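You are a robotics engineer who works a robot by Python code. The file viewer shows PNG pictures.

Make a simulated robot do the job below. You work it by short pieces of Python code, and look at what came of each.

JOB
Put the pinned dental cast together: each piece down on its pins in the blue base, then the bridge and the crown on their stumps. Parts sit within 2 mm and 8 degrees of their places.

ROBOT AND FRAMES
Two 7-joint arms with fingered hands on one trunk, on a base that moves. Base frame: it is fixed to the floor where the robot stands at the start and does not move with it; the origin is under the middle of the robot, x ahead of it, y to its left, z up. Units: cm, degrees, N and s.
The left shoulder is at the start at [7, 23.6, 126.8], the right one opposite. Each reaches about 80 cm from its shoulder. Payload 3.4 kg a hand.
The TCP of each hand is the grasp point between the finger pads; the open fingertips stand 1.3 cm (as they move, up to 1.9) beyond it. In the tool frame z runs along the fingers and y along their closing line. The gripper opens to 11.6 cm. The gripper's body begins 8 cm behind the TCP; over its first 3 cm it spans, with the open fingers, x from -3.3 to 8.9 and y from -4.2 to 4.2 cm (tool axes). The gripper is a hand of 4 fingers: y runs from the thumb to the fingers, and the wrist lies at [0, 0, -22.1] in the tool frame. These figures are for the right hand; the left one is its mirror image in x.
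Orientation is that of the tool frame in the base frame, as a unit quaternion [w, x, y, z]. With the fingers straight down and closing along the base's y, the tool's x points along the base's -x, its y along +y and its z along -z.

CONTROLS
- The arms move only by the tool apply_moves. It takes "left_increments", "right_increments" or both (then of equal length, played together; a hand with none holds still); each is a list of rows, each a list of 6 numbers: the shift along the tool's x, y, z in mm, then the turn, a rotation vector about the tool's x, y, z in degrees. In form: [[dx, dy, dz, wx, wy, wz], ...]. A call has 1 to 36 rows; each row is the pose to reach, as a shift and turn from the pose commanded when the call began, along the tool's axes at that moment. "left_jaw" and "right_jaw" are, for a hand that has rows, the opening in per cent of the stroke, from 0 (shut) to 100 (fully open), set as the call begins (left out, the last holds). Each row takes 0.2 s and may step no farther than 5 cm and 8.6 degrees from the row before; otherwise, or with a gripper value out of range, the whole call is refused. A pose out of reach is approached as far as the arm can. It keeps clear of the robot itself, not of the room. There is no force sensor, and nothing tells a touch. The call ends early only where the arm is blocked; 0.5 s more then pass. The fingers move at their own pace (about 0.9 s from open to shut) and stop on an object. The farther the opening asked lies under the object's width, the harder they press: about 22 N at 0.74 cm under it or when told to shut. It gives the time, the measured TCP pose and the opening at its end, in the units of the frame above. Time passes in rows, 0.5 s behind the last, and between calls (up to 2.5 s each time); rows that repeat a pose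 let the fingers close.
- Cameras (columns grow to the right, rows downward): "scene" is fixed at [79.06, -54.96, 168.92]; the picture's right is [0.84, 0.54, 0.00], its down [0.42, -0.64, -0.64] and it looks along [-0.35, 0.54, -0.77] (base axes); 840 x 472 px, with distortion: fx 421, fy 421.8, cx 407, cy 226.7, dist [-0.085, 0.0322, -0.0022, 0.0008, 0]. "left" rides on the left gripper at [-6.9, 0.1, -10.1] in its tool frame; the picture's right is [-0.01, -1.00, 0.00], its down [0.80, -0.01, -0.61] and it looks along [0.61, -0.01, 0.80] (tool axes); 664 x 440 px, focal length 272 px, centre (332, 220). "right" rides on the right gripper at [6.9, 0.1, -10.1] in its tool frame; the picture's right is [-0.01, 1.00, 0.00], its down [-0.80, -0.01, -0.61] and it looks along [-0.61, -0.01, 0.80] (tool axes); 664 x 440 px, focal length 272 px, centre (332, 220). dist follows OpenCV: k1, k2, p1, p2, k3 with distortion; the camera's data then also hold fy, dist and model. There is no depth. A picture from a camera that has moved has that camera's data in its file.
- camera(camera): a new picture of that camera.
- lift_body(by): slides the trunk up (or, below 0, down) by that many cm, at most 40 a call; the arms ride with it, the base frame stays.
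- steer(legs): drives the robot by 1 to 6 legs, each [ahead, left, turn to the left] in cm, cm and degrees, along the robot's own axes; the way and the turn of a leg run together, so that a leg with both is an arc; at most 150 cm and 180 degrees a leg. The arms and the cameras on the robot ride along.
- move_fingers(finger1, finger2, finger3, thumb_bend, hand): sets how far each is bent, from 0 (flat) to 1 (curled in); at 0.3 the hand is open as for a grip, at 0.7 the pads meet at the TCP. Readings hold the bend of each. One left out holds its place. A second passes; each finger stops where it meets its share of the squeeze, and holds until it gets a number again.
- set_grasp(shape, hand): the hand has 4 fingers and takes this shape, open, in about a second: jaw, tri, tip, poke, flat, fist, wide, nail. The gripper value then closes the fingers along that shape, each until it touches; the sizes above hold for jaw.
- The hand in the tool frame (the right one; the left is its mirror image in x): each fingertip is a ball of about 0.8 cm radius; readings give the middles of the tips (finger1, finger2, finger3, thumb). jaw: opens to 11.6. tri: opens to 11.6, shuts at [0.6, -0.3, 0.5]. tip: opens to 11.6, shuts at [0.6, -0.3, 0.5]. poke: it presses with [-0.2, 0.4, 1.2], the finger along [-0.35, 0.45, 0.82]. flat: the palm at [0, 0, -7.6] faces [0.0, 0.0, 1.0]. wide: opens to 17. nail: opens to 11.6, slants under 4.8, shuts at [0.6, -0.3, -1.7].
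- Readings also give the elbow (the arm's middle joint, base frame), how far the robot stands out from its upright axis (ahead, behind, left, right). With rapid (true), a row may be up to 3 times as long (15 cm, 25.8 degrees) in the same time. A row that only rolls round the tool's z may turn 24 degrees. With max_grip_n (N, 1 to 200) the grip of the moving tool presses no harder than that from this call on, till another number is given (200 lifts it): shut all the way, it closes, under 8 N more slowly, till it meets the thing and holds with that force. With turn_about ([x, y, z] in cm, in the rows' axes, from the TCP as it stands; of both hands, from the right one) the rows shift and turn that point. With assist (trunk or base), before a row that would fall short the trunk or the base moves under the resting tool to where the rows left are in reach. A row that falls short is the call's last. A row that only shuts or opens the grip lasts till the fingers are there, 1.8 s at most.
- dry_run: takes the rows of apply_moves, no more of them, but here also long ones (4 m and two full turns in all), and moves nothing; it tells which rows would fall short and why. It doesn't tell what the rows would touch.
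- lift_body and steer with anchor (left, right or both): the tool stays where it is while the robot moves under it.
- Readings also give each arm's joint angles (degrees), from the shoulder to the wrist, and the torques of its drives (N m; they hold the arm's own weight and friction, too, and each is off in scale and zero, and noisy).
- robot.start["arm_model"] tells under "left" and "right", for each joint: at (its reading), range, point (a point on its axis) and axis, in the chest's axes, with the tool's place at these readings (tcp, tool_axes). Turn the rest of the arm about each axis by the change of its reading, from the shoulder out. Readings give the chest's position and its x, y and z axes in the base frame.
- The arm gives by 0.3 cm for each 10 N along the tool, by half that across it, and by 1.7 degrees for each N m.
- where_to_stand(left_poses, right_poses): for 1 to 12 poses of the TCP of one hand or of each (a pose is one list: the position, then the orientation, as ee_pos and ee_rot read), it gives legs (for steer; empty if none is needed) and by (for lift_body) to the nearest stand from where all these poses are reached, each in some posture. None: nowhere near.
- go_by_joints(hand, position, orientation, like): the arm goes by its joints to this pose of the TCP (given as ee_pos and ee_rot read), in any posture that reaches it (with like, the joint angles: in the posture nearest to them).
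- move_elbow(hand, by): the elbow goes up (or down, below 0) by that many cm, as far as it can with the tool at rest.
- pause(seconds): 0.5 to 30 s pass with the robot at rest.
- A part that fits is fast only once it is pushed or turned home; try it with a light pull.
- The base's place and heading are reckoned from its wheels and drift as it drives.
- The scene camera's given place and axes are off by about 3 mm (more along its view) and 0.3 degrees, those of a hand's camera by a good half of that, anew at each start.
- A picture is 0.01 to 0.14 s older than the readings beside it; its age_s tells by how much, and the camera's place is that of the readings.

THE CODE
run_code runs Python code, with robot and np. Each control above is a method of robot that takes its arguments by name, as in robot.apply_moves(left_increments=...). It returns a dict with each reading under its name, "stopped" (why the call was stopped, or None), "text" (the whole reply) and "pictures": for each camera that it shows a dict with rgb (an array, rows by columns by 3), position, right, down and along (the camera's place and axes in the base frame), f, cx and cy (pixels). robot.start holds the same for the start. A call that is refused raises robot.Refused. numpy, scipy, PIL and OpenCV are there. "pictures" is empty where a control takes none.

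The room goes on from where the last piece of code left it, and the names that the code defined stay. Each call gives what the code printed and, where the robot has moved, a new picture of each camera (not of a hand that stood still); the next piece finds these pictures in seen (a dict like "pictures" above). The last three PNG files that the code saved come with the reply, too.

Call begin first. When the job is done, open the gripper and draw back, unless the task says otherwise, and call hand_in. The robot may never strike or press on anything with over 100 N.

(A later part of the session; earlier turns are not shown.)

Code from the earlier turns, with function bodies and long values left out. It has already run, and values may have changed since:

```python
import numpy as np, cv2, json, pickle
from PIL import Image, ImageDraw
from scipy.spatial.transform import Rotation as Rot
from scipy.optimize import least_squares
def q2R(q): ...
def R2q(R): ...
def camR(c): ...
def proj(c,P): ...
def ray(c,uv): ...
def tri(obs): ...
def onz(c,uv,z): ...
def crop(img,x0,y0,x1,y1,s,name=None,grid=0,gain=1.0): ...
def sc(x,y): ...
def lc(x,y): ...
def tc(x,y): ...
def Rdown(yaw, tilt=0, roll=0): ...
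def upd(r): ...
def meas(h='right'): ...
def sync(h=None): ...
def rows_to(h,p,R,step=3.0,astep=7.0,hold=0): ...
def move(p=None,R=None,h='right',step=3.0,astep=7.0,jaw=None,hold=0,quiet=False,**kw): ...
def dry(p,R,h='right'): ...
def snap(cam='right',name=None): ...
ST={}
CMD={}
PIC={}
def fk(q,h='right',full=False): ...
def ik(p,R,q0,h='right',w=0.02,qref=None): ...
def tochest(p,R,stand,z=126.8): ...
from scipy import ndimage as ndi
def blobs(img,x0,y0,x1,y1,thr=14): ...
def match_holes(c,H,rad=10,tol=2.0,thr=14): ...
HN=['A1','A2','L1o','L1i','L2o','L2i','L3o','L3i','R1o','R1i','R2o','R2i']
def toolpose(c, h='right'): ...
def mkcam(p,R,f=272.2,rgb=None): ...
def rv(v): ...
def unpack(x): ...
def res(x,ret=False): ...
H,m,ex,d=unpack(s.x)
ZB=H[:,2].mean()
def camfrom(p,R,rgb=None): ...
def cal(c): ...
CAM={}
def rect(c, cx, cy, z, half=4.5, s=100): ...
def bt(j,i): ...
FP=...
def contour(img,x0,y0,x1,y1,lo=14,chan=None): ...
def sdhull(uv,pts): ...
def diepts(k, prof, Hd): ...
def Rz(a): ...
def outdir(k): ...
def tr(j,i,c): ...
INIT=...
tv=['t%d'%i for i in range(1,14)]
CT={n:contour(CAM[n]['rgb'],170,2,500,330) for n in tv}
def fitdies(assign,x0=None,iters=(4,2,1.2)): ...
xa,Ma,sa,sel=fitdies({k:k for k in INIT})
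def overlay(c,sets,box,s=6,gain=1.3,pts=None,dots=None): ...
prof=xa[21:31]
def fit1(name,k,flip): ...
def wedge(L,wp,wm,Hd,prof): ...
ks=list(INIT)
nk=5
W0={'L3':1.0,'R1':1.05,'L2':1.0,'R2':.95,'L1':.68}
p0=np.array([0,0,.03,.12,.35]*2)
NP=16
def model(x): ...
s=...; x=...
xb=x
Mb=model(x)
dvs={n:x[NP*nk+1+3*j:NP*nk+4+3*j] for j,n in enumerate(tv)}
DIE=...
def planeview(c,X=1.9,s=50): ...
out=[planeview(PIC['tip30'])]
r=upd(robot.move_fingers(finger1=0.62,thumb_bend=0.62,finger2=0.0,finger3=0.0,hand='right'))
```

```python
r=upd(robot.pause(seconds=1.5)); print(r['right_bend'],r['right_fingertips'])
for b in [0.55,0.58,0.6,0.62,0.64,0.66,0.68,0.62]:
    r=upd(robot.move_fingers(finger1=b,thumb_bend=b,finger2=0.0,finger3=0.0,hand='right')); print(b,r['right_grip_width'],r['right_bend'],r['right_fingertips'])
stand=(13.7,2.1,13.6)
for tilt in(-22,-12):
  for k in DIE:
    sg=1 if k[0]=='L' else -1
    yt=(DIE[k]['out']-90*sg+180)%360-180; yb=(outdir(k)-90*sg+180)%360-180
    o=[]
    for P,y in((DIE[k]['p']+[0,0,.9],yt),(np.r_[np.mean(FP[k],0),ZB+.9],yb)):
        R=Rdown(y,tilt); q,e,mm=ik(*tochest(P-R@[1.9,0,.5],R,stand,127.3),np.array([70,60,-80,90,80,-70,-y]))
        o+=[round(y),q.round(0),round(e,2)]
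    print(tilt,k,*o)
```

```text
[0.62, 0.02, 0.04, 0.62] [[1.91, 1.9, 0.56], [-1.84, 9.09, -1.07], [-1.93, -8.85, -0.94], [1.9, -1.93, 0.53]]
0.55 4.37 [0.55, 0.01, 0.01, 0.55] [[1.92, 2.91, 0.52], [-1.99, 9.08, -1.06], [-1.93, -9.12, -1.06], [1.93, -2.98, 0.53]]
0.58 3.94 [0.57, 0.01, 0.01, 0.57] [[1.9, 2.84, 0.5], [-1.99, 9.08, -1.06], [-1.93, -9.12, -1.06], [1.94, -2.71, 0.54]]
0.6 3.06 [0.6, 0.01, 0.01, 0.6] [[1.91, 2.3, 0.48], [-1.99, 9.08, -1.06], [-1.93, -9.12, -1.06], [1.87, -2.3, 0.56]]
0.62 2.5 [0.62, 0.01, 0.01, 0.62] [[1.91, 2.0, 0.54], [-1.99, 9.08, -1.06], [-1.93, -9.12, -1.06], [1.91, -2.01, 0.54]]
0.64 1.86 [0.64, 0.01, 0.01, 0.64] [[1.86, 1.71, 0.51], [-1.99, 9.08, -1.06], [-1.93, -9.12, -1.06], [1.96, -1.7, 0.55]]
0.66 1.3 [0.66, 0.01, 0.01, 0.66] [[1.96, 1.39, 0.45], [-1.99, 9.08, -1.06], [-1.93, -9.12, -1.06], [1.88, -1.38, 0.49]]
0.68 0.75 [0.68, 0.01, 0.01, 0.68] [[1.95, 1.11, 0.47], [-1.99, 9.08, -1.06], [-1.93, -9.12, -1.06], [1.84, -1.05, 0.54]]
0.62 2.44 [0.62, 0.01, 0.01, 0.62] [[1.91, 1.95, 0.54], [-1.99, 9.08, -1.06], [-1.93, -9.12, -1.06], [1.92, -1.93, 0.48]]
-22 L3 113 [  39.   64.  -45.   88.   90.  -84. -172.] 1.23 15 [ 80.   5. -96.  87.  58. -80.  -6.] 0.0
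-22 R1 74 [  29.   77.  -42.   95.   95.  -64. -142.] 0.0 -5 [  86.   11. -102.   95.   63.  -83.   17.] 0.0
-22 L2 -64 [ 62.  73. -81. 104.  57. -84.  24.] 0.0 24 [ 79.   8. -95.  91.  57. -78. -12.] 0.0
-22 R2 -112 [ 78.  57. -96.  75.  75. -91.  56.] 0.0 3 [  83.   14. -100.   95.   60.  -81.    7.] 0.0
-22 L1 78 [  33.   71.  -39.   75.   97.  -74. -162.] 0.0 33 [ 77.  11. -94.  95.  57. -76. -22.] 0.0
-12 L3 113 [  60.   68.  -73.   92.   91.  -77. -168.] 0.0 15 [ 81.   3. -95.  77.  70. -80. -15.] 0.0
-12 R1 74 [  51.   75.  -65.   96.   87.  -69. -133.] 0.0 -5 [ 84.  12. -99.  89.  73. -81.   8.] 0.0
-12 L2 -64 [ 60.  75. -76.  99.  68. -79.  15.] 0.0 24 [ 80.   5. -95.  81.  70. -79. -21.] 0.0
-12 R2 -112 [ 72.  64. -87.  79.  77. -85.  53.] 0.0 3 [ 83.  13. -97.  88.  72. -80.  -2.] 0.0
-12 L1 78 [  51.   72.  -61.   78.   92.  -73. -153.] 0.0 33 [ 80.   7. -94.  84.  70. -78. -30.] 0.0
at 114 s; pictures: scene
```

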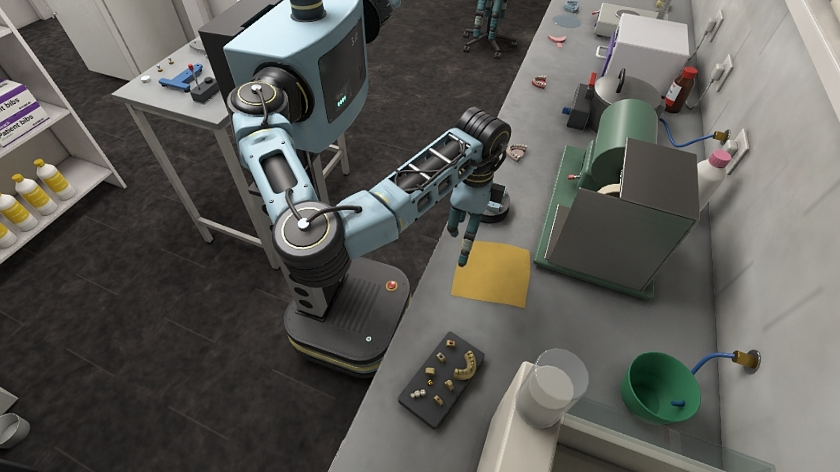

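```python
for n in tv:
    CAM[n]['position']=CAM[n]['position']+dvs[n]; CAM[n]['tp']=CAM[n]['tp']+dvs[n]; dvs[n]=np.zeros(3)
ZT=91.98
gx=np.arange(64.5,74.5,0.05); gy=np.arange(-36,-19.5,0.05); gz=np.arange(ZT+0.025,ZT+2.6,0.05)
X,Y,Z=np.meshgrid(gx,gy,gz,indexing='ij'); V=np.stack([X,Y,Z],-1).reshape(-1,3)
miss=np.zeros(len(V),np.uint8)
for n in tv:
    a=CAM[n]['rgb'].astype(float); g=a.mean(2); chroma=a.max(2)-a.min(2)
    chroma=ndi.gaussian_filter(chroma,0.5)
    fg=(chroma>np.maximum(14,0.45*ndi.maximum_filter(chroma,5)))|(g>95)
    fg=ndi.binary_fill_holes(ndi.binary_closing(fg,iterations=1)&(g<95)|((chroma>20)))|fg
    uv=np.round(proj(CAM[n],V)).astype(int); ok=(uv[:,0]>=200)&(uv[:,0]<470)&(uv[:,1]>=0)&(uv[:,1]<350)
    mm=np.zeros(len(V),bool); mm[ok]=~fg[uv[ok,1],uv[ok,0]]; miss+=mm
occ=(miss<=0).reshape(X.shape)
HM=np.where(occ.any(2),(occ*(Z-ZT)).max(2),0)
import matplotlib; matplotlib.use('Agg'); import matplotlib.pyplot as plt
fig,ax=plt.subplots(figsize=(14,8.5)); im=ax.imshow(HM,origin='lower',extent=[gy[0],gy[-1],gx[0],gx[-1]],cmap='turbo'); ax.invert_xaxis(); plt.colorbar(im); ax.set_xticks(np.arange(-36,-19)); ax.set_yticks(np.arange(65,75)); ax.grid(alpha=.3); plt.tight_layout(); plt.savefig('a.png',dpi=90); plt.close()
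print('box corner low',tri([(CAM['t1'],(307,277)),(CAM['t2'],(166+133*1,20+208))]))
```

```text
Traceback (most recent call last):
  File "code26", line 17, in <module>
    import matplotlib; matplotlib.use('Agg'); import matplotlib.pyplot as plt
    ^^^^^^^^^^^^^^^^^
ModuleNotFoundError: No module named 'matplotlib'
at 114 s; pictures: none, as the robot has not moved
```

```python
def showHM(HM,gx,gy,name,top=2.5,s=4):
    a=cv2.applyColorMap((np.clip(HM/top,0,1)*255).astype(np.uint8)[::-1,::-1],cv2.COLORMAP_TURBO)[...,::-1]
    im=Image.fromarray(np.ascontiguousarray(a)).resize((a.shape[1]*s,a.shape[0]*s),Image.NEAREST); dr=ImageDraw.Draw(im); st=gx[1]-gx[0]
    for x in range(int(np.ceil(gx[0])),int(gx[-1])+1):
        v=((gx[-1]-x)/st+.5)*s; dr.line([(0,v),(im.size[0],v)],fill=(120,120,120)); dr.text((2,v),str(x))
    for y in range(int(np.ceil(gy[0])),int(gy[-1])+1):
        u=((gy[-1]-y)/st+.5)*s; dr.line([(u,0),(u,im.size[1])],fill=(120,120,120)); dr.text((u+2,2),str(y))
    im.save(name)
showHM(HM,gx,gy,'a.png')
print(HM.max())
print('box corner low',tri([(CAM['t1'],(307,277)),(CAM['t2'],(166+133,20+208))]))
print([onz(CAM['t1'],u,90).round(1) for u in [(307,277),(220,287),(20,316)]])
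```

```text
2.5749999999998607
box corner low (array([ 79.972, -29.915,  91.004]), [3.68, 3.64])
[array([ 81.2, -29.7,  90. ]), array([ 82.7, -39.3,  90. ]), array([ 87.9, -65.1,  90. ])]
at 114 s; pictures: a.png
```

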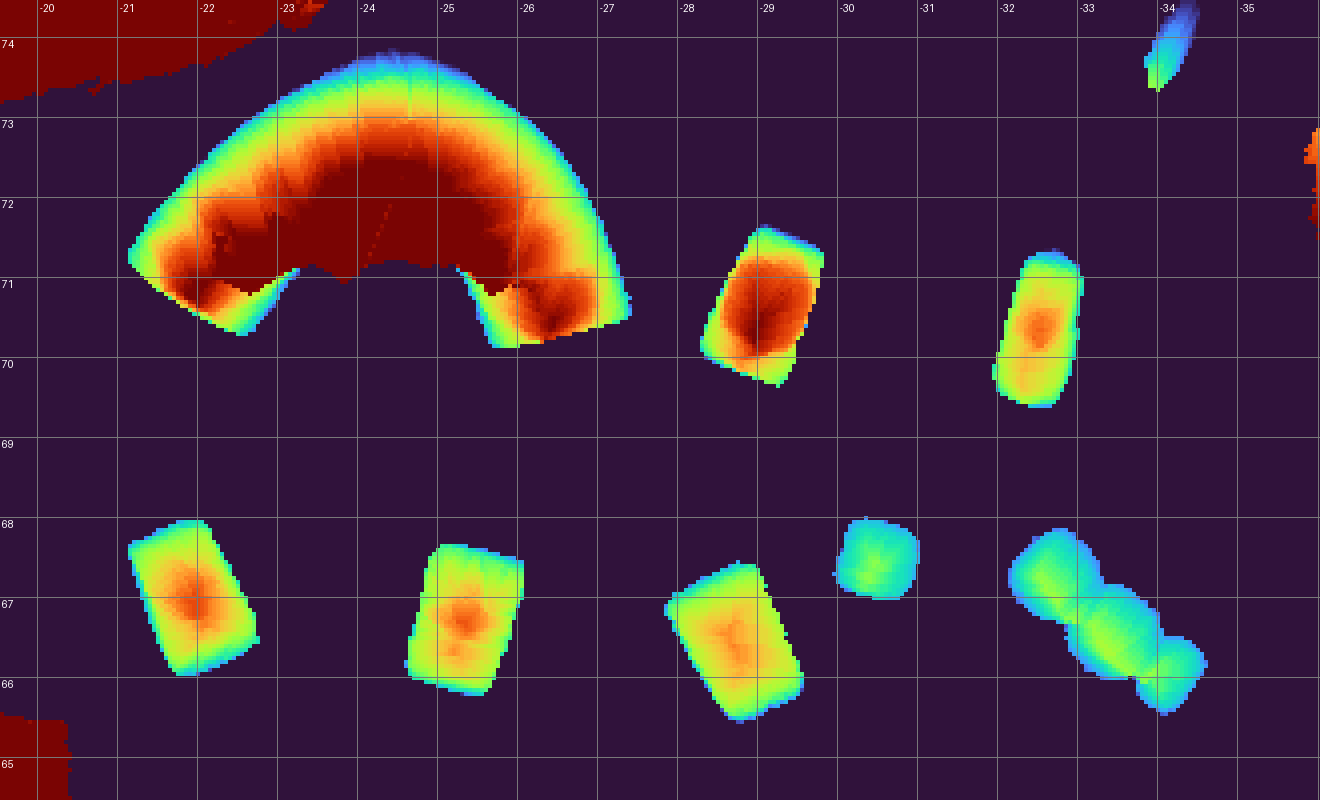

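```python
r=upd(robot.move_fingers(finger1=0,finger2=0,finger3=0,thumb_bend=0,hand='left')); r=upd(robot.pause(seconds=1.5)); print(r['left_fingertips'])
def lpose(C,az,tilt):
    R=Rdown(az+180,tilt); return np.array(C,float)-R@np.array([-6.9,.1,-10.1]),R
for C,az,t in [((50,38,112),-75,30),((54,36,106),-80,55),((54,35,100),-80,66)]:
    p,R=lpose(C,az,t); print(p,dry(p,R,'left')); print(ik(*tochest(p,R,stand,127.3),np.array(ST['left_joint angles']),'left'))
```

```text
[[-1.86, 9.25, -1.28], [1.83, 9.31, -1.19], [1.86, -9.29, -1.27], [-1.9, -9.14, -1.1]]
[ 52.95   27.376 106.703] every row is in reach
left fingertips at the last pose, as now bent (base frame): [[43.4, 27.0, 106.8], [44.3, 23.9, 108.7], [62.3, 28.6, 108.7], [61.3, 31.8, 106.7]]
(array([ 77.589,  63.298, -78.358, 111.517, -74.465,  70.326,  45.831]), np.float64(0.0003126252402985051), np.float64(32.4825843269043))
[ 56.222  23.972 105.859] every row is in reach
left fingertips at the last pose, as now bent (base frame): [[46.8, 24.3, 105.0], [47.1, 22.1, 108.1], [65.5, 25.4, 108.1], [65.0, 27.4, 104.9]]
(array([ 60.545,  58.036, -68.131,  97.945, -54.893,  62.209,  19.651]), np.float64(0.00017366286593940522), np.float64(46.05514246822483))
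[ 56.188  23.167 102.195] every row is in reach
left fingertips at the last pose, as now bent (base frame): [[46.8, 23.3, 100.9], [47.0, 21.8, 104.4], [65.3, 25.0, 104.4], [65.0, 26.4, 100.9]]
(array([ 49.052,  55.002, -64.161,  91.327, -45.515,  60.123,   4.339]), np.float64(0.00017543040375134097), np.float64(52.67270954218097))
at 117 s; pictures: scene, left
```

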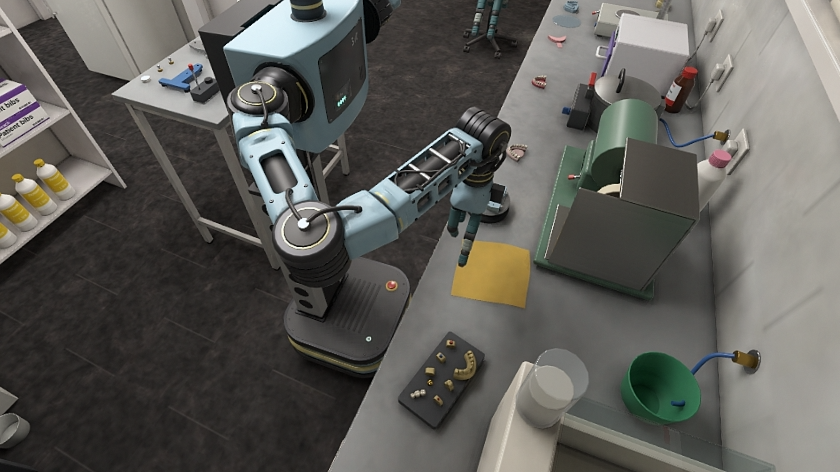

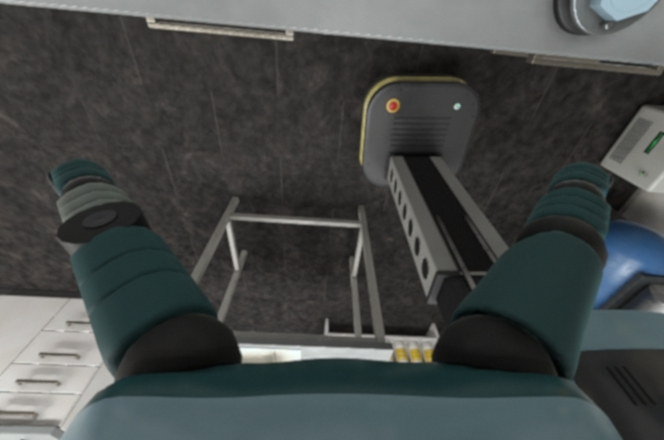

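```python
for i,(C,az,t) in enumerate([((50,38,116),-75,30),((54,30,110),-80,25),((54,34,106),-80,50),((54,35,102),-80,62)]):
    p,R=lpose(C,az,t); r=move(p,R,'left',hold=2); print(r['left_joint angles'],r['left_elbow']); snap('left','lb%d'%i)
crop(PIC['lb3']['rgb'],230,0,430,130,5,'a.png',grid=10)
```

```text
left t 120.5 at [ 52.9   27.09 110.59] err [-0.05 -0.29 -0.11] rot err [-0.08 -0.08 -0.17] w 17.07
[105.7, 64.5, -103.4, 113.6, -62.7, 65.7, 44.5] [23.12, 52.83, 130.72]
left t 122.8 at [ 55.96  19.59 103.72] err [ 0.03 -0.07 -0.04] rot err [ 0.   -0.17  0.1 ] w 17.07
[98.6, 45.2, -106.5, 106.8, -71.6, 57.9, 51.0] [31.57, 48.35, 129.91]
left t 124.3 at [ 56.28  21.99 104.7 ] err [ 0.07 -0.04 -0.09] rot err [-0.14 -0.07  0.05] w 17.07
[82.9, 58.4, -95.7, 102.5, -49.3, 51.8, 20.3] [26.2, 51.42, 125.08]
left t 126.2 at [ 56.22  22.95 103.23] err [ 0.01 -0.09 -0.12] rot err [-0.   -0.11 -0.1 ] w 17.07
[71.2, 59.7, -90.0, 96.2, -35.3, 52.8, 1.6] [24.85, 51.77, 122.14]
at 126 s; pictures: scene, left, a.png
```

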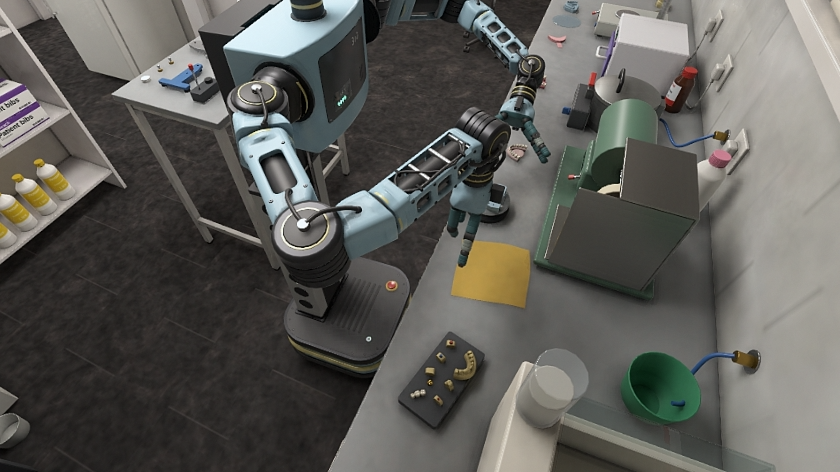

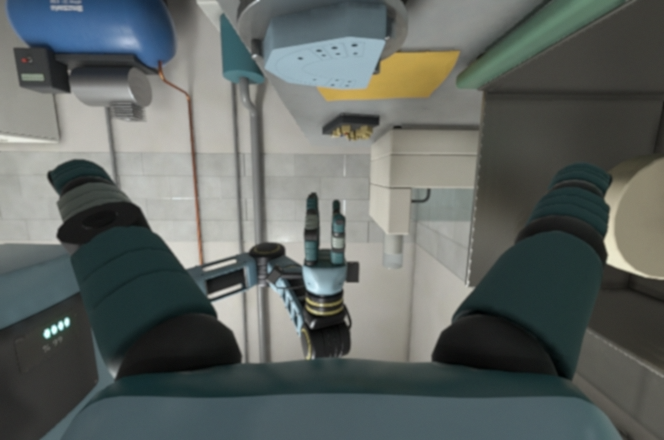

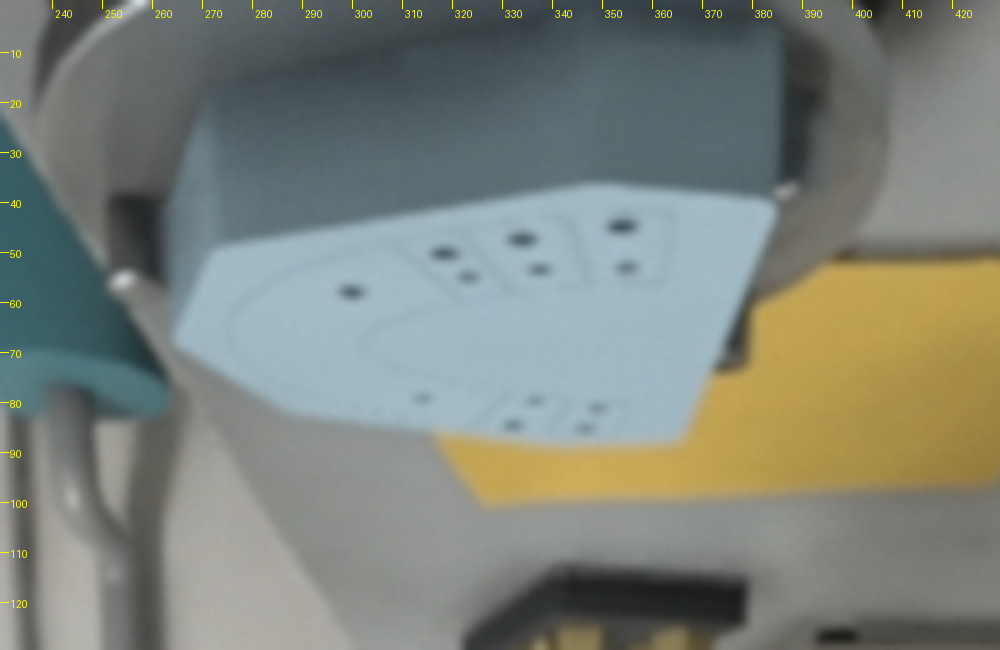

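```python
r=move([58,7,103],Rdown(100,0),hold=2)
c=snap('left','lfing')
p,R=c['right_p'],c['right_R']
s=50
jj,ii=np.meshgrid(np.arange(22*s),np.arange(13*s))
out=[]
for X_ in (1.9,):
    P=np.stack([np.full(ii.shape,X_),(jj+.5)/s-11,(ii+.5)/s-10],-1).reshape(-1,3)@R.T+p
    uv=proj(c,P).reshape(13*s,22*s,2).astype(np.float32)
    im=cv2.remap(c['rgb'],uv[...,0],uv[...,1],cv2.INTER_CUBIC).copy()
    im[::s,::5]=(255,255,0); im[::5,::s]=(255,255,0); im[10*s,:]=(255,0,0); im[:,11*s]=(255,0,0); out.append(im)
Image.fromarray(np.vstack(out)).save('a.png'); print(c['right_tips'])
```

```text
right t 130.0 at [ 58.08   7.   103.05] err [0.08 0.   0.05] rot err [-0.05 -0.41 -0.02] w 2.44
[[ 1.94  1.95  0.53]
 [-1.99  9.08 -1.06]
 [-1.93 -9.12 -1.06]
 [ 1.92 -1.93  0.48]]
at 130 s; pictures: scene, right, a.png
```

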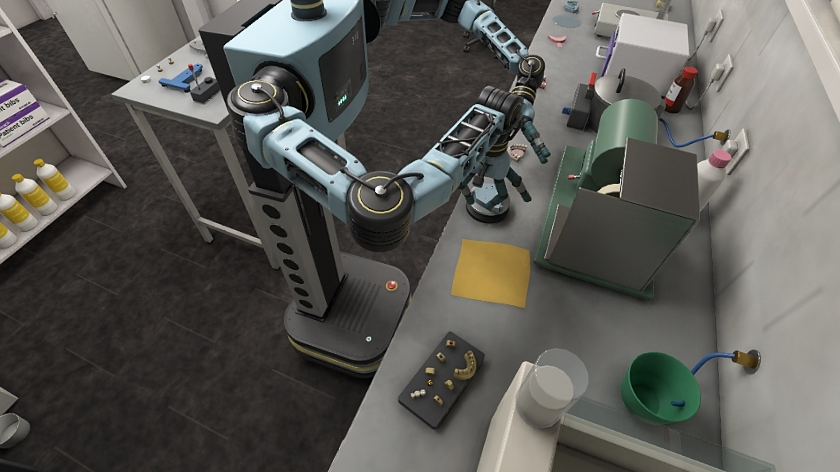

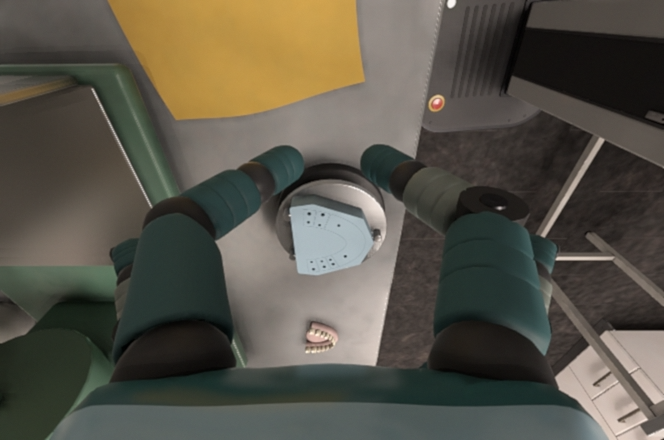

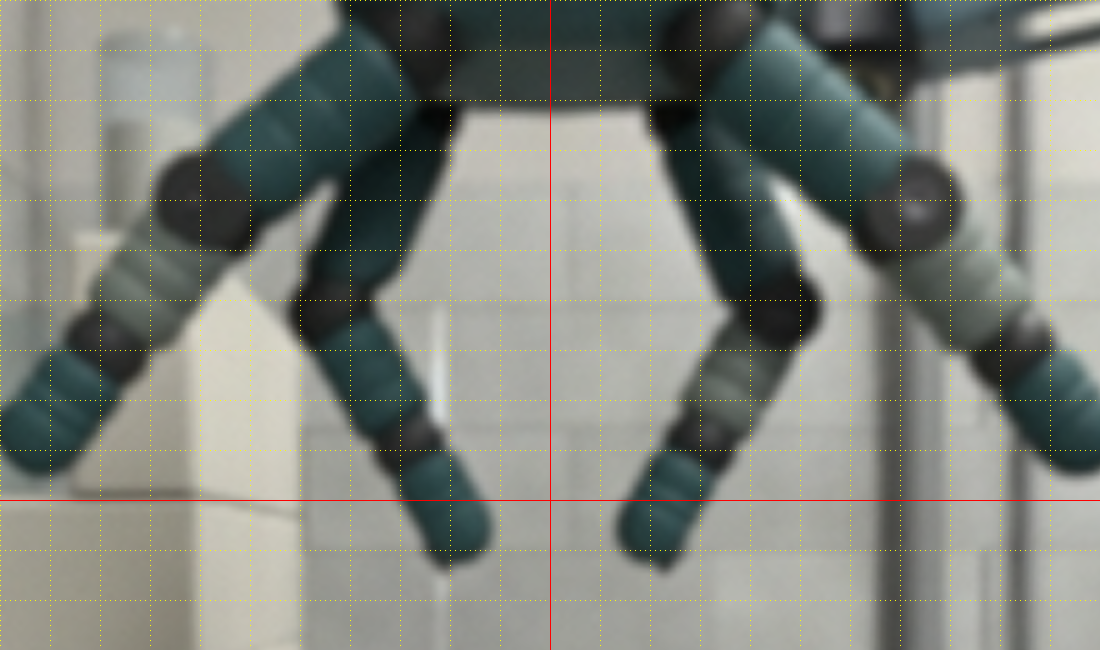

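```python
h6=r'''
PIN=np.array([1.9,0,0.52])
def pinch_to(P,R,**kw): return move(np.array(P,float)-R@PIN,R,**kw)
def fingers(b=None,b2=None,b1=None,bt=None,f2=None,f3=None):
    a={}
    if b is not None: a.update(finger1=b,thumb_bend=b)
    if b1 is not None: a['finger1']=b1
    if bt is not None: a['thumb_bend']=bt
    if b2 is not None: a.update(finger2=b2,finger3=b2)
    if f2 is not None: a['finger2']=f2
    if f3 is not None: a['finger3']=f3
    r=upd(robot.move_fingers(hand='right',**a)); print('w',r['right_grip_width'],r['right_bend'],r['right_fingertips'][0],r['right_fingertips'][3]); return r
def loc_base(c,use=None,verbose=True,rad=6,sp=0.1,sr=0.15):
    # camera pose from the holes, with the readings as a weak prior
    if c['cam']=='right': p0,R0=toolpose(c); mk=lambda p,R: camfrom(p,R,c['rgb']); thr=14
    else: p0,R0=c['position'],camR(c); mk=lambda p,R: mkcam(p,R,272.2,c['rgb']); thr=6; sp=0.3; sr=0.3
    idx=np.arange(12) if use is None else np.array([HN.index(u) for u in use])
    ob=match_holes(mk(p0,R0),H[idx],rad=rad if c['cam']=='right' else 10,tol=1.2,thr=thr); ks=list(ob); uv=np.array([ob[k] for k in ks]); Hh=H[idx[ks]]
    f=lambda x: np.r_[(proj(mk(p0+x[:3],rv(x[3:])@R0),Hh)-uv).ravel()/0.07,x[:3]/sp,x[3:]/sr]
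    s=least_squares(f,np.zeros(6),loss='soft_l1'); cam=mk(p0+s.x[:3],rv(s.x[3:])@R0)
    if verbose: print(c['cam'],'holes',[HN[i] for i in idx[ks]] if len(ks)<12 else 12,'rms %.2f'%(np.sqrt((s.fun[:-6]**2).mean())*.07),'corr',s.x.round(2))
    return cam
'''
open('h6.py','w').write(h6); exec(h6)
fingers(b2=0.5)
R=Rdown(3,-22); P0=np.r_[np.mean(FP['R2'],0),ZB+3.0]
pinch_to(P0+[0,-4,4],R); pinch_to(P0,R,hold=3)
def where():
    cam=loc_base(snap('right'),verbose=False); return cam['tp']+cam['tR']@PIN,cam
w0,cam=where(); print(w0-P0,Rot.from_matrix(cam['tR']@R.T).as_rotvec(degrees=True))
for dlt in [(0,0,0),(.03,0,0),(.06,0,0),(.09,0,0),(.12,0,0),(.09,0,0),(.06,0,0),(0,0,0),(0,.03,0),(0,.06,0),(0,.12,0),(0,.06,0),(0,0,0),(0,0,-.05),(0,0,-.1),(0,0,-.2),(0,0,-.4),(0,0,-.8),(0,0,-.7),(0,0,0)]:
    r=pinch_to(P0+dlt,R,hold=1,quiet=True); w,cam=where(); print(dlt,'seen',(w-w0).round(3),'resid',(w-w0-dlt).round(3),'chest',ST['chest position'])
```

```text
w 2.44 [0.62, 0.36, 0.38, 0.62] [1.94, 1.95, 0.53] [1.92, -1.93, 0.48]
right t 135.0 at [ 60.45   9.96 103.44] err [-0.06  0.12  0.08] rot err [-0.14 -0.15  0.13] w 2.44
right t 136.1 at [60.54 13.84 99.24] err [ 0.03  0.   -0.12] rot err [-0.25 -0.15  0.1 ] w 2.44
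[ 0.015 -0.062 -0.051] [-0.067 -0.186  0.011]
(0, 0, 0) seen [ 0.005  0.073 -0.014] resid [ 0.005  0.073 -0.014] chest [14.13, 2.2, 127.71]
(0.03, 0, 0) seen [0.141 0.11  0.026] resid [0.111 0.11  0.026] chest [14.07, 2.26, 127.28]
(0.06, 0, 0) seen [0.155 0.107 0.028] resid [0.095 0.107 0.028] chest [14.06, 2.26, 127.29]
(0.09, 0, 0) seen [ 0.203  0.101 -0.022] resid [ 0.113  0.101 -0.022] chest [14.06, 2.26, 127.29]
(0.12, 0, 0) seen [ 0.231  0.09  -0.006] resid [ 0.111  0.09  -0.006] chest [14.06, 2.26, 127.29]
(0.09, 0, 0) seen [0.277 0.084 0.001] resid [0.187 0.084 0.001] chest [14.06, 2.26, 127.29]
(0.06, 0, 0) seen [0.195 0.096 0.038] resid [0.135 0.096 0.038] chest [14.06, 2.26, 127.29]
(0, 0, 0) seen [0.118 0.117 0.016] resid [0.118 0.117 0.016] chest [14.06, 2.26, 127.29]
(0, 0.03, 0) seen [ 0.098  0.122 -0.029] resid [ 0.098  0.092 -0.029] chest [14.06, 2.26, 127.29]
(0, 0.06, 0) seen [ 0.097  0.122 -0.019] resid [ 0.097  0.062 -0.019] chest [14.06, 2.26, 127.29]
(0, 0.12, 0) seen [0.099 0.189 0.014] resid [0.099 0.069 0.014] chest [14.06, 2.26, 127.29]
(0, 0.06, 0) seen [0.182 0.127 0.05 ] resid [0.182 0.067 0.05 ] chest [14.06, 2.26, 127.29]
(0, 0, 0) seen [0.191 0.074 0.035] resid [0.191 0.074 0.035] chest [14.06, 2.26, 127.29]
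(0, 0, -0.05) seen [ 0.181  0.036 -0.006] resid [0.181 0.036 0.044] chest [14.06, 2.26, 127.29]
(0, 0, -0.1) seen [ 0.111  0.055 -0.06 ] resid [0.111 0.055 0.04 ] chest [14.06, 2.26, 127.29]
(0, 0, -0.2) seen [ 0.115  0.066 -0.091] resid [0.115 0.066 0.109] chest [14.06, 2.26, 127.29]
(0, 0, -0.4) seen [ 0.074  0.079 -0.366] resid [0.074 0.079 0.034] chest [14.06, 2.26, 127.29]
(0, 0, -0.8) seen [ 0.045  0.017 -0.718] resid [0.045 0.017 0.082] chest [14.06, 2.26, 127.29]
(0, 0, -0.7) seen [ 0.04   0.012 -0.752] resid [ 0.04   0.012 -0.052] chest [14.06, 2.26, 127.29]
(0, 0, 0) seen [0.032 0.078 0.065] resid [0.032 0.078 0.065] chest [14.06, 2.26, 127.29]
at 147 s; pictures: scene, right
```

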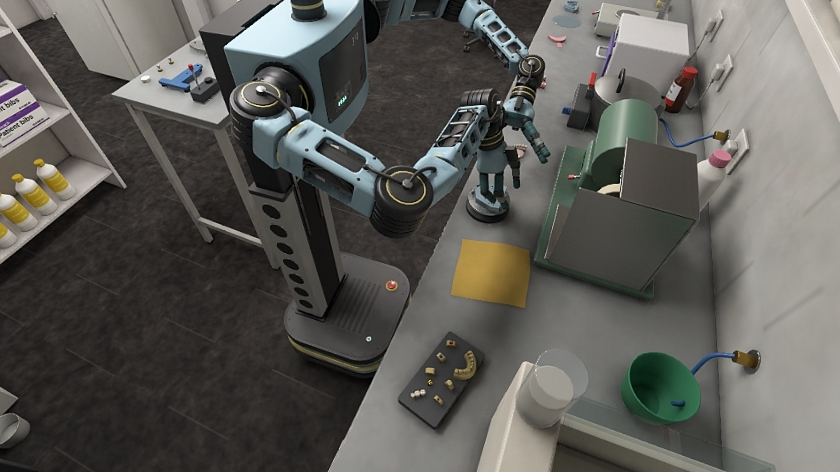

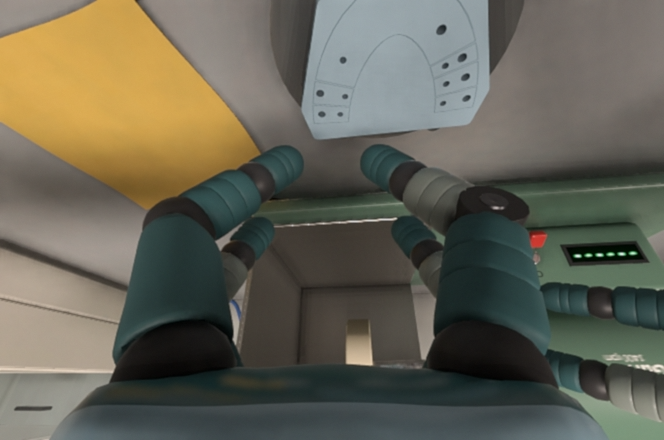

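```python
for i in range(4):
    upd(robot.pause(seconds=1.0)); w,cam=where(); print('pause',(w-w0).round(3),ST['right_joint angles'],ST['time'])
for i in range(5):
    r=pinch_to(P0,R,hold=3,quiet=True); w,cam=where(); print('hold',(w-w0).round(3),ST['right_joint angles'],ST['time'])
for dlt in [(-.05,0,0),(-.1,0,0),(-.05,0,0),(0,0,0),(0,0,-.2),(0,0,-.4),(0,0,-.6),(0,0,-.8),(0,0,-1)]:
    r=pinch_to(P0+dlt,R,hold=5,quiet=True); w,cam=where(); print(dlt,'resid',(w-w0-dlt).round(3),ST['right_joint angles'])
```

```text
pause [0.075 0.064 0.044] [72.9, 14.5, -85.4, 98.1, 51.2, -93.6, 1.9] 148.0
pause [0.073 0.065 0.047] [72.9, 14.5, -85.4, 98.1, 51.2, -93.6, 1.9] 149.0
pause [0.073 0.065 0.044] [72.9, 14.5, -85.4, 98.1, 51.2, -93.6, 1.9] 150.0
pause [0.072 0.065 0.045] [72.9, 14.5, -85.4, 98.1, 51.2, -93.6, 1.9] 151.0
hold [0.077 0.065 0.038] [72.9, 14.5, -85.4, 98.1, 51.2, -93.6, 1.9] 151.9
hold [0.078 0.065 0.038] [72.9, 14.5, -85.4, 98.1, 51.2, -93.6, 1.9] 152.8
hold [0.074 0.065 0.04 ] [72.9, 14.5, -85.4, 98.1, 51.2, -93.6, 1.9] 153.7
hold [0.073 0.064 0.049] [72.9, 14.5, -85.4, 98.1, 51.2, -93.6, 1.9] 154.6
hold [0.072 0.064 0.047] [72.9, 14.5, -85.4, 98.1, 51.2, -93.6, 1.9] 155.5
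(-0.05, 0, 0) resid [0.128 0.065 0.039] [72.9, 14.5, -85.4, 98.1, 51.2, -93.6, 1.9]
(-0.1, 0, 0) resid [0.085 0.088 0.087] [72.9, 14.4, -85.4, 98.2, 51.2, -93.7, 2.0]
(-0.05, 0, 0) resid [0.039 0.084 0.085] [72.9, 14.4, -85.4, 98.2, 51.2, -93.7, 2.0]
(0, 0, 0) resid [0.044 0.07  0.026] [72.8, 14.4, -85.4, 98.1, 51.2, -93.6, 1.9]
(0, 0, -0.2) resid [0.095 0.063 0.073] [72.7, 14.5, -85.5, 98.0, 51.0, -93.4, 1.9]
(0, 0, -0.4) resid [0.06  0.056 0.084] [72.5, 14.5, -85.7, 98.0, 50.8, -93.2, 1.9]
(0, 0, -0.6) resid [0.122 0.041 0.118] [72.4, 14.5, -85.8, 97.8, 50.7, -93.0, 1.9]
(0, 0, -0.8) resid [0.096 0.05  0.016] [72.1, 14.5, -86.0, 97.7, 50.4, -92.7, 1.9]
(0, 0, -1) resid [ 0.145  0.036 -0.036] [71.9, 14.5, -86.2, 97.4, 50.2, -92.4, 1.9]
at 167 s; pictures: scene, right
```

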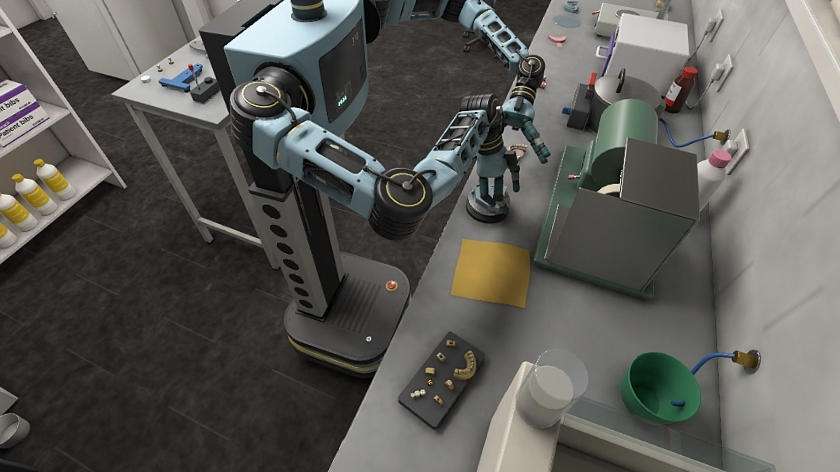

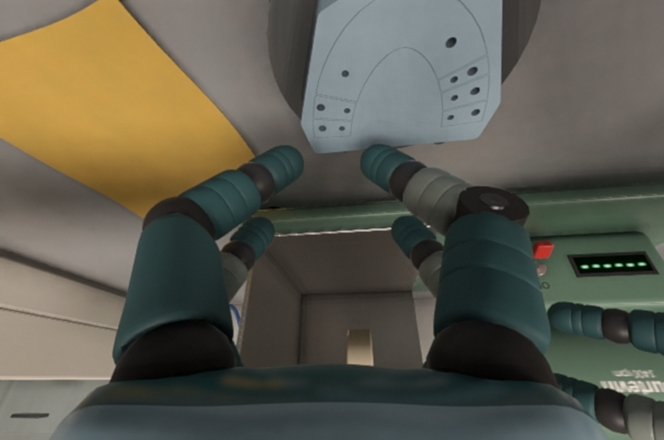

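```python
h7=r'''
def loc_tray(c,present,verbose=True,models=None):
    models=models or Mb
    p0,R0=toolpose(c); ct=contour(c['rgb'],150,2,520,340); x=np.zeros(6)
    mk=lambda x: camfrom(p0+x[:3],rv(x[3:])@R0,c['rgb'])
    for tol in (5,2.5,1.2):
        sel={}
        for k in present:
            if (((models[k]-mk(x)['position'])@camR(mk(x)))[:,2]<2).any(): continue
            sd,nn=sdhull(proj(mk(x),models[k]),ct); ok=(np.abs(sd)<tol)&((nn*ct[:,2:]).sum(1)>0.9)
            if ok.sum()>5: sel[k]=ct[ok]
        f=lambda x: np.concatenate([sdhull(proj(mk(x),models[k]),p)[0]/0.6 for k,p in sel.items()]+[x[:3]/0.07,x[3:]/0.1])
        s=least_squares(f,x,loss='soft_l1',max_nfev=20,x_scale=.1); x=s.x
    if verbose: print('tray loc',{k:len(v) for k,v in sel.items()},'rms %.2f'%(np.sqrt((s.fun[:-6]**2).mean())*.6),'corr',x.round(2))
    return mk(x)
def pinch_at(cam): return cam['tp']+cam['tR']@PIN
def cmd_pinch(): return CMD['right'][0]+CMD['right'][1]@PIN
def nudge(d,dR=None,**kw):
    R=CMD['right'][1] if dR is None else dR@CMD['right'][1]
    return pinch_to(cmd_pinch()+np.array(d,float),R,**kw)
def flip(im): return im.rotate(180)
'''
open('h7.py','w').write(h7); exec(h7)
PRES=['L1','L2','L3','R1','R2']
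pinch_to(P0+[0,-1,6],R); pinch_to([62,-8,106],Rdown(-40,-22))
fingers(b=0.61,b2=0.1)
k='R2'; TILT=-22
Rg=Rdown(DIE[k]['out']+90,TILT); Pg=DIE[k]['p']+[0,0,0.92]
print(dry(Pg+[0,0,8]-Rg@PIN,Rg))
pinch_to(Pg+[0,0,10],Rg); r=pinch_to(Pg+[0,0,3],Rg,hold=3); print(r['right_joint angles'],r['right_fingertips'])
c=snap('right'); cam=loc_tray(c,PRES); print(pinch_at(cam)-Pg,Rot.from_matrix(cam['tR']@Rg.T).as_rotvec(degrees=True))
overlay(cam,[Mb[k_] for k_ in PRES],(212,20,452,220),4).save('a.png')
```

```text
right t 168.4 at [ 60.57  12.93 105.4 ] err [0.06 0.09 0.04] rot err [-0.05 -0.15  0.26] w 2.44
right t 170.7 at [ 63.31  -8.97 107.24] err [0.11 0.04 0.05] rot err [-0.04 -0.2  -0.03] w 2.44
w 2.7 [0.61, 0.28, 0.26, 0.61] [1.95, 2.13, 0.49] [1.92, -2.13, 0.54]
every row is in reach
right fingertips at the last pose, as now bent (base frame): [[72.6, -29.9, 100.9], [75.7, -34.8, 102.7], [62.9, -29.5, 102.7], [68.8, -28.3, 100.9]]
right t 175.7 at [ 69.98 -30.4  104.03] err [-0.11  0.16 -0.07] rot err [-0.04 -0.2   0.24] w 2.71
right t 177.0 at [ 70.04 -30.55  97.16] err [-0.05  0.01  0.06] rot err [-0.1   0.01 -0.05] w 2.71
[75.8, 60.1, -86.3, 80.7, 72.2, -98.7, 56.6] [[1.95, 2.13, 0.49], [-1.88, 8.38, -0.5], [-1.88, -8.38, -0.53], [1.92, -2.13, 0.54]]
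tray loc {'L1': 79, 'L2': 100, 'R1': 127, 'R2': 101} rms 0.28 corr [ 0.06  0.02  0.06  0.03 -0.05  0.01]
[-0.013  0.065  3.131] [-0.05  -0.063  0.03 ]
at 177 s; pictures: scene, right, a.png
```

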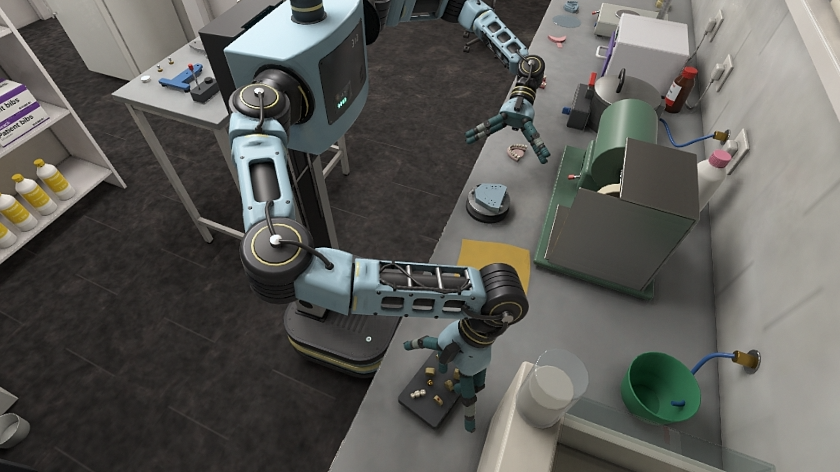

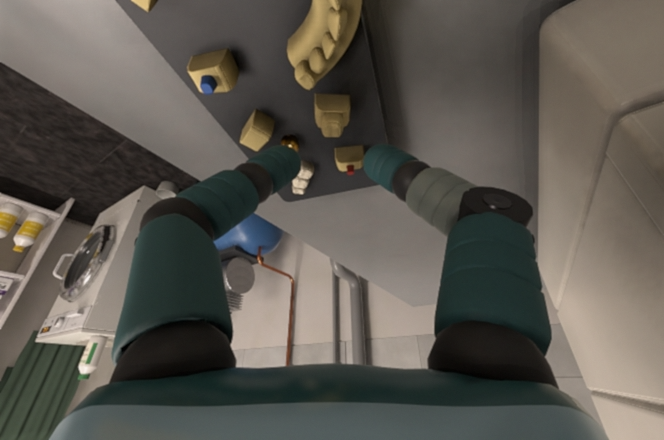

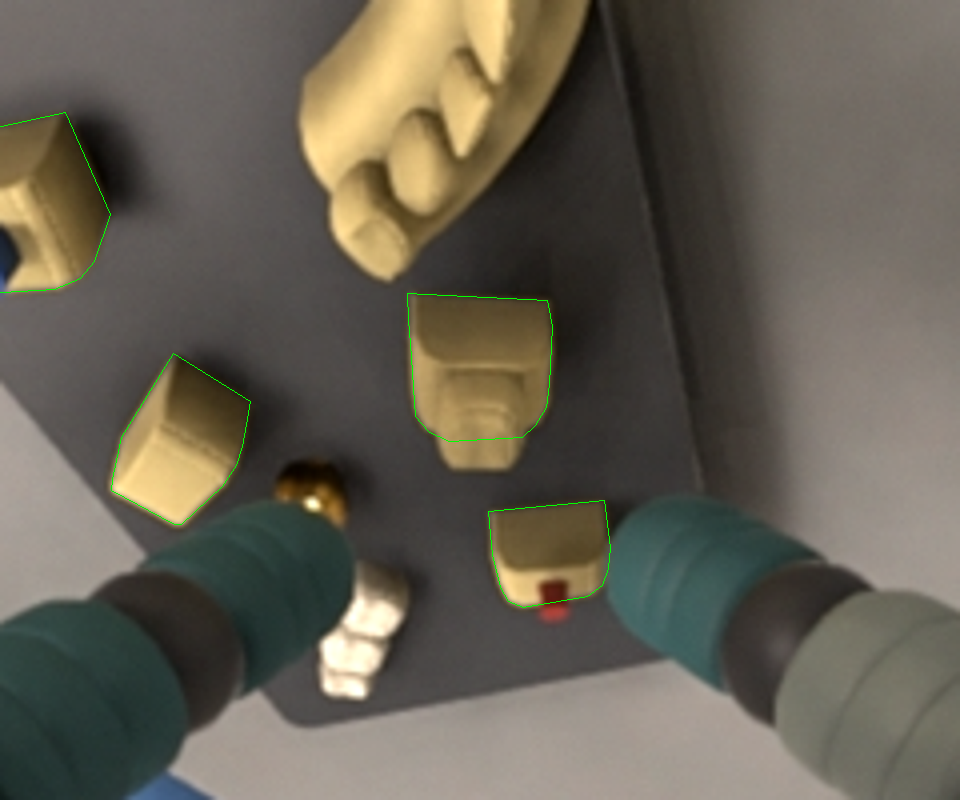

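```python
def sph(c0,r=0.8,n=600):
    i=np.arange(n)+.5; ph=np.arccos(1-2*i/n); th=np.pi*(1+5**.5)*i
    return np.array(c0)+r*np.stack([np.cos(th)*np.sin(ph),np.sin(th)*np.sin(ph),np.cos(ph)],1)
cc=camfrom(np.zeros(3),np.eye(3),PIC['mf']['rgb'])
a=overlay(cc,[sph([1.9,1.94,.52]),sph([1.9,-1.94,.52])],(240,125,424,205),6,gain=1.2)
cc=camfrom(np.zeros(3),np.eye(3),PIC['b12']['rgb'])
b=overlay(cc,[sph([1.9,6.6,.52]),sph([-1.9,6.6,.52])],(420,130,540,260),4,gain=1.5)
b2=overlay(cc,[sph([1.9,-6.6,.52]),sph([-1.9,-6.6,.52])],(124,130,244,260),4,gain=1.5)
im=Image.new('RGB',(1104,1000)); im.paste(a,(0,0)); im.paste(b2,(0,480)); im.paste(b,(560,480)); im.save('a.png')
```

```text
at 177 s; pictures: a.png
```

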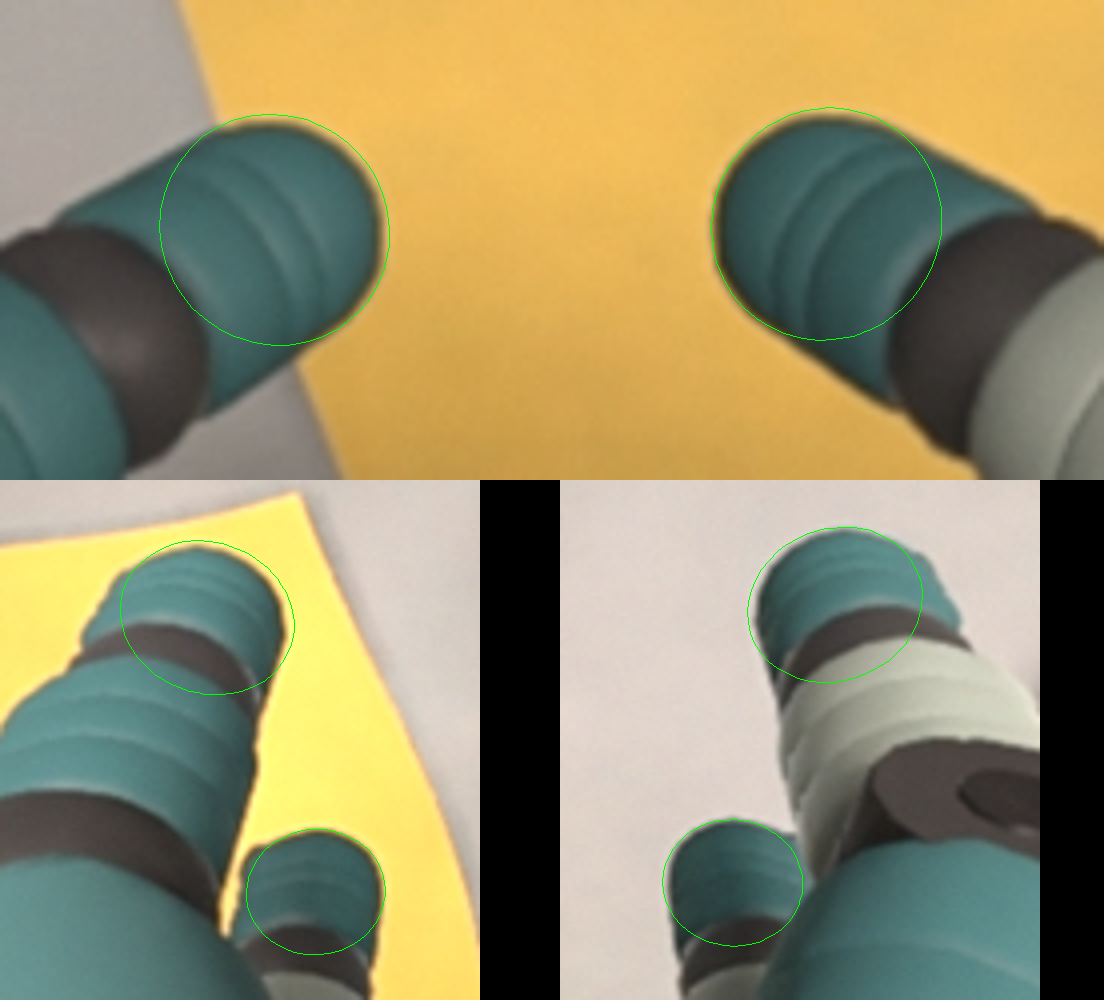

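```python
def servo_tray(Pt,present,tol=0.05,n=3,step=1.0):
    for i in range(n):
        cam=loc_tray(snap('right'),present,verbose=False); e=Pt-pinch_at(cam)
        print(' err',e.round(3))
        if np.abs(e).max()<tol: break
        nudge(e,hold=2,step=step,quiet=True)
    else:
        cam=loc_tray(snap('right'),present,verbose=False); print(' final err',(Pt-pinch_at(cam)).round(3))
    return cam
cam=servo_tray(Pg+[0,0,1.0],PRES,tol=0.08,n=2)
cam=servo_tray(Pg+[0,0,0.02],PRES,tol=0.05,n=3,step=0.4)
overlay(cam,[Mb[k_] for k_ in PRES],(242,80,422,220),6).save('a.png')
```

```text
err [ 0.014 -0.065 -2.132]
 err [ 0.007 -0.006  0.198]
 final err [-0.039  0.046 -0.024]
 err [-0.04   0.044 -1.005]
 err [-0.01  -0.072 -0.116]
 err [-0.036 -0.027 -0.047]
at 181 s; pictures: scene, right, a.png
```

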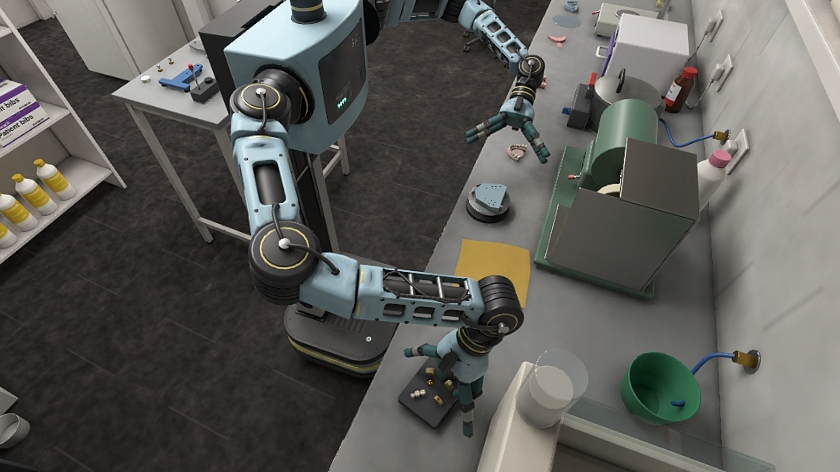

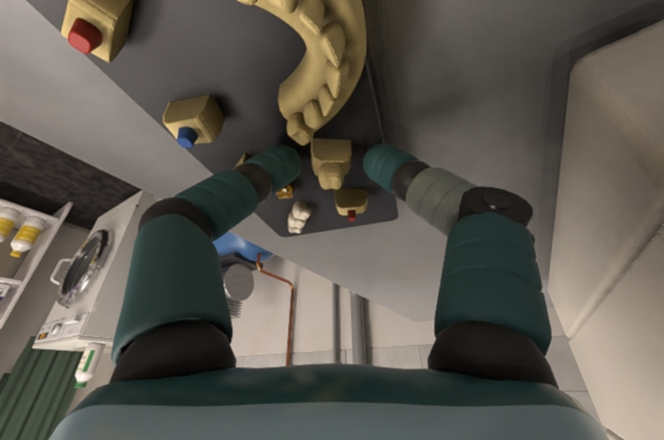

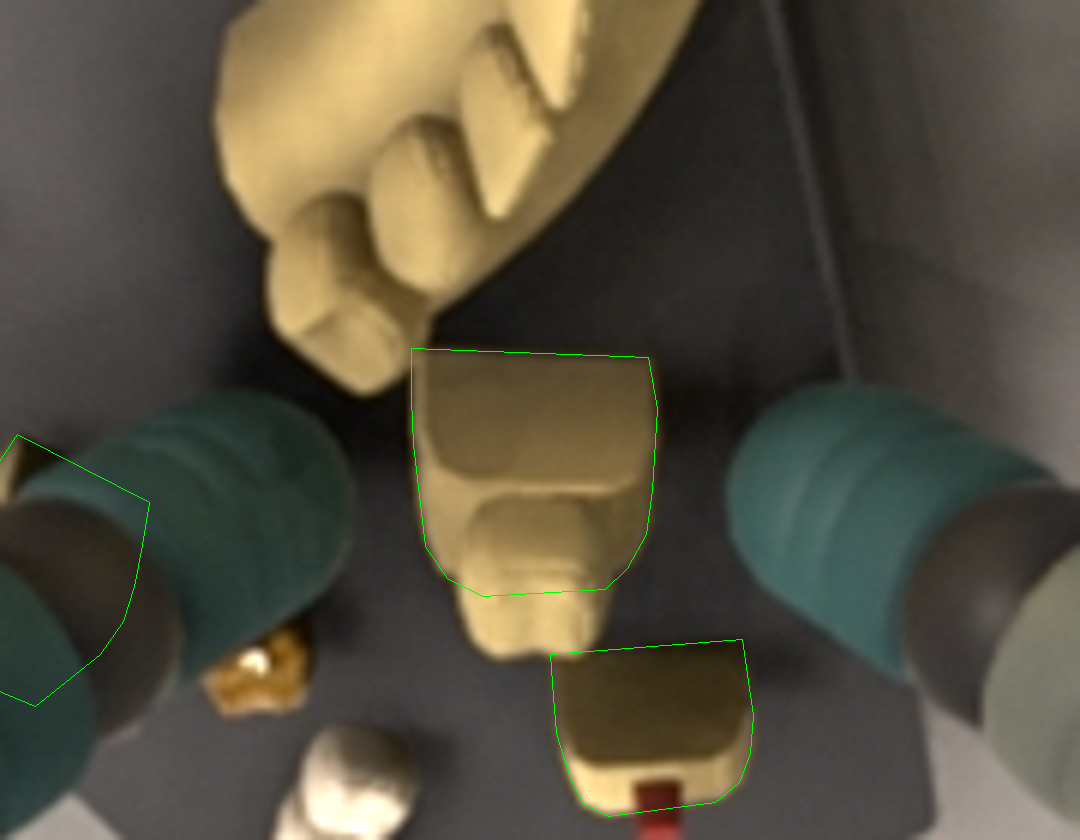

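```python
nudge([-.02,-.02,-0.08],hold=2,max_grip_n=12)
cam0=loc_tray(snap('right','R2_pre'),PRES); print(Pg-pinch_at(cam0))
fingers(b=0.635)
fingers(b=0.70)
cam1=loc_tray(snap('right','R2_closed'),[p for p in PRES if p!='R2']); print(Pg-pinch_at(cam1))
overlay(cam1,[Mb[k_] for k_ in PRES],(242,80,422,220),6).save('a.png')
```

```text
right t 181.5 at [ 70.05 -30.62  94.22] err [0.01 0.06 0.26] rot err [ 0.06 -0.02 -0.06] w 2.71
tray loc {'L1': 80, 'L2': 12, 'R1': 136, 'R2': 102} rms 0.32 corr [ 0.06 -0.01 -0.03  0.27  0.   -0.12]
[-0.034 -0.029 -0.101]
w 1.99 [0.63, 0.1, 0.11, 0.64] [1.86, 1.74, 0.52] [1.78, -1.78, 0.46]
w 0.95 [0.63, 0.1, 0.11, 0.69] [1.98, 1.65, 0.69] [1.63, -0.68, 0.21]
tray loc {'L1': 66, 'L2': 36, 'R1': 139} rms 0.34 corr [-0.02 -0.03  0.12  0.11 -0.02 -0.12]
[ 0.118 -0.121 -0.266]
at 185 s; pictures: scene, right, a.png
```

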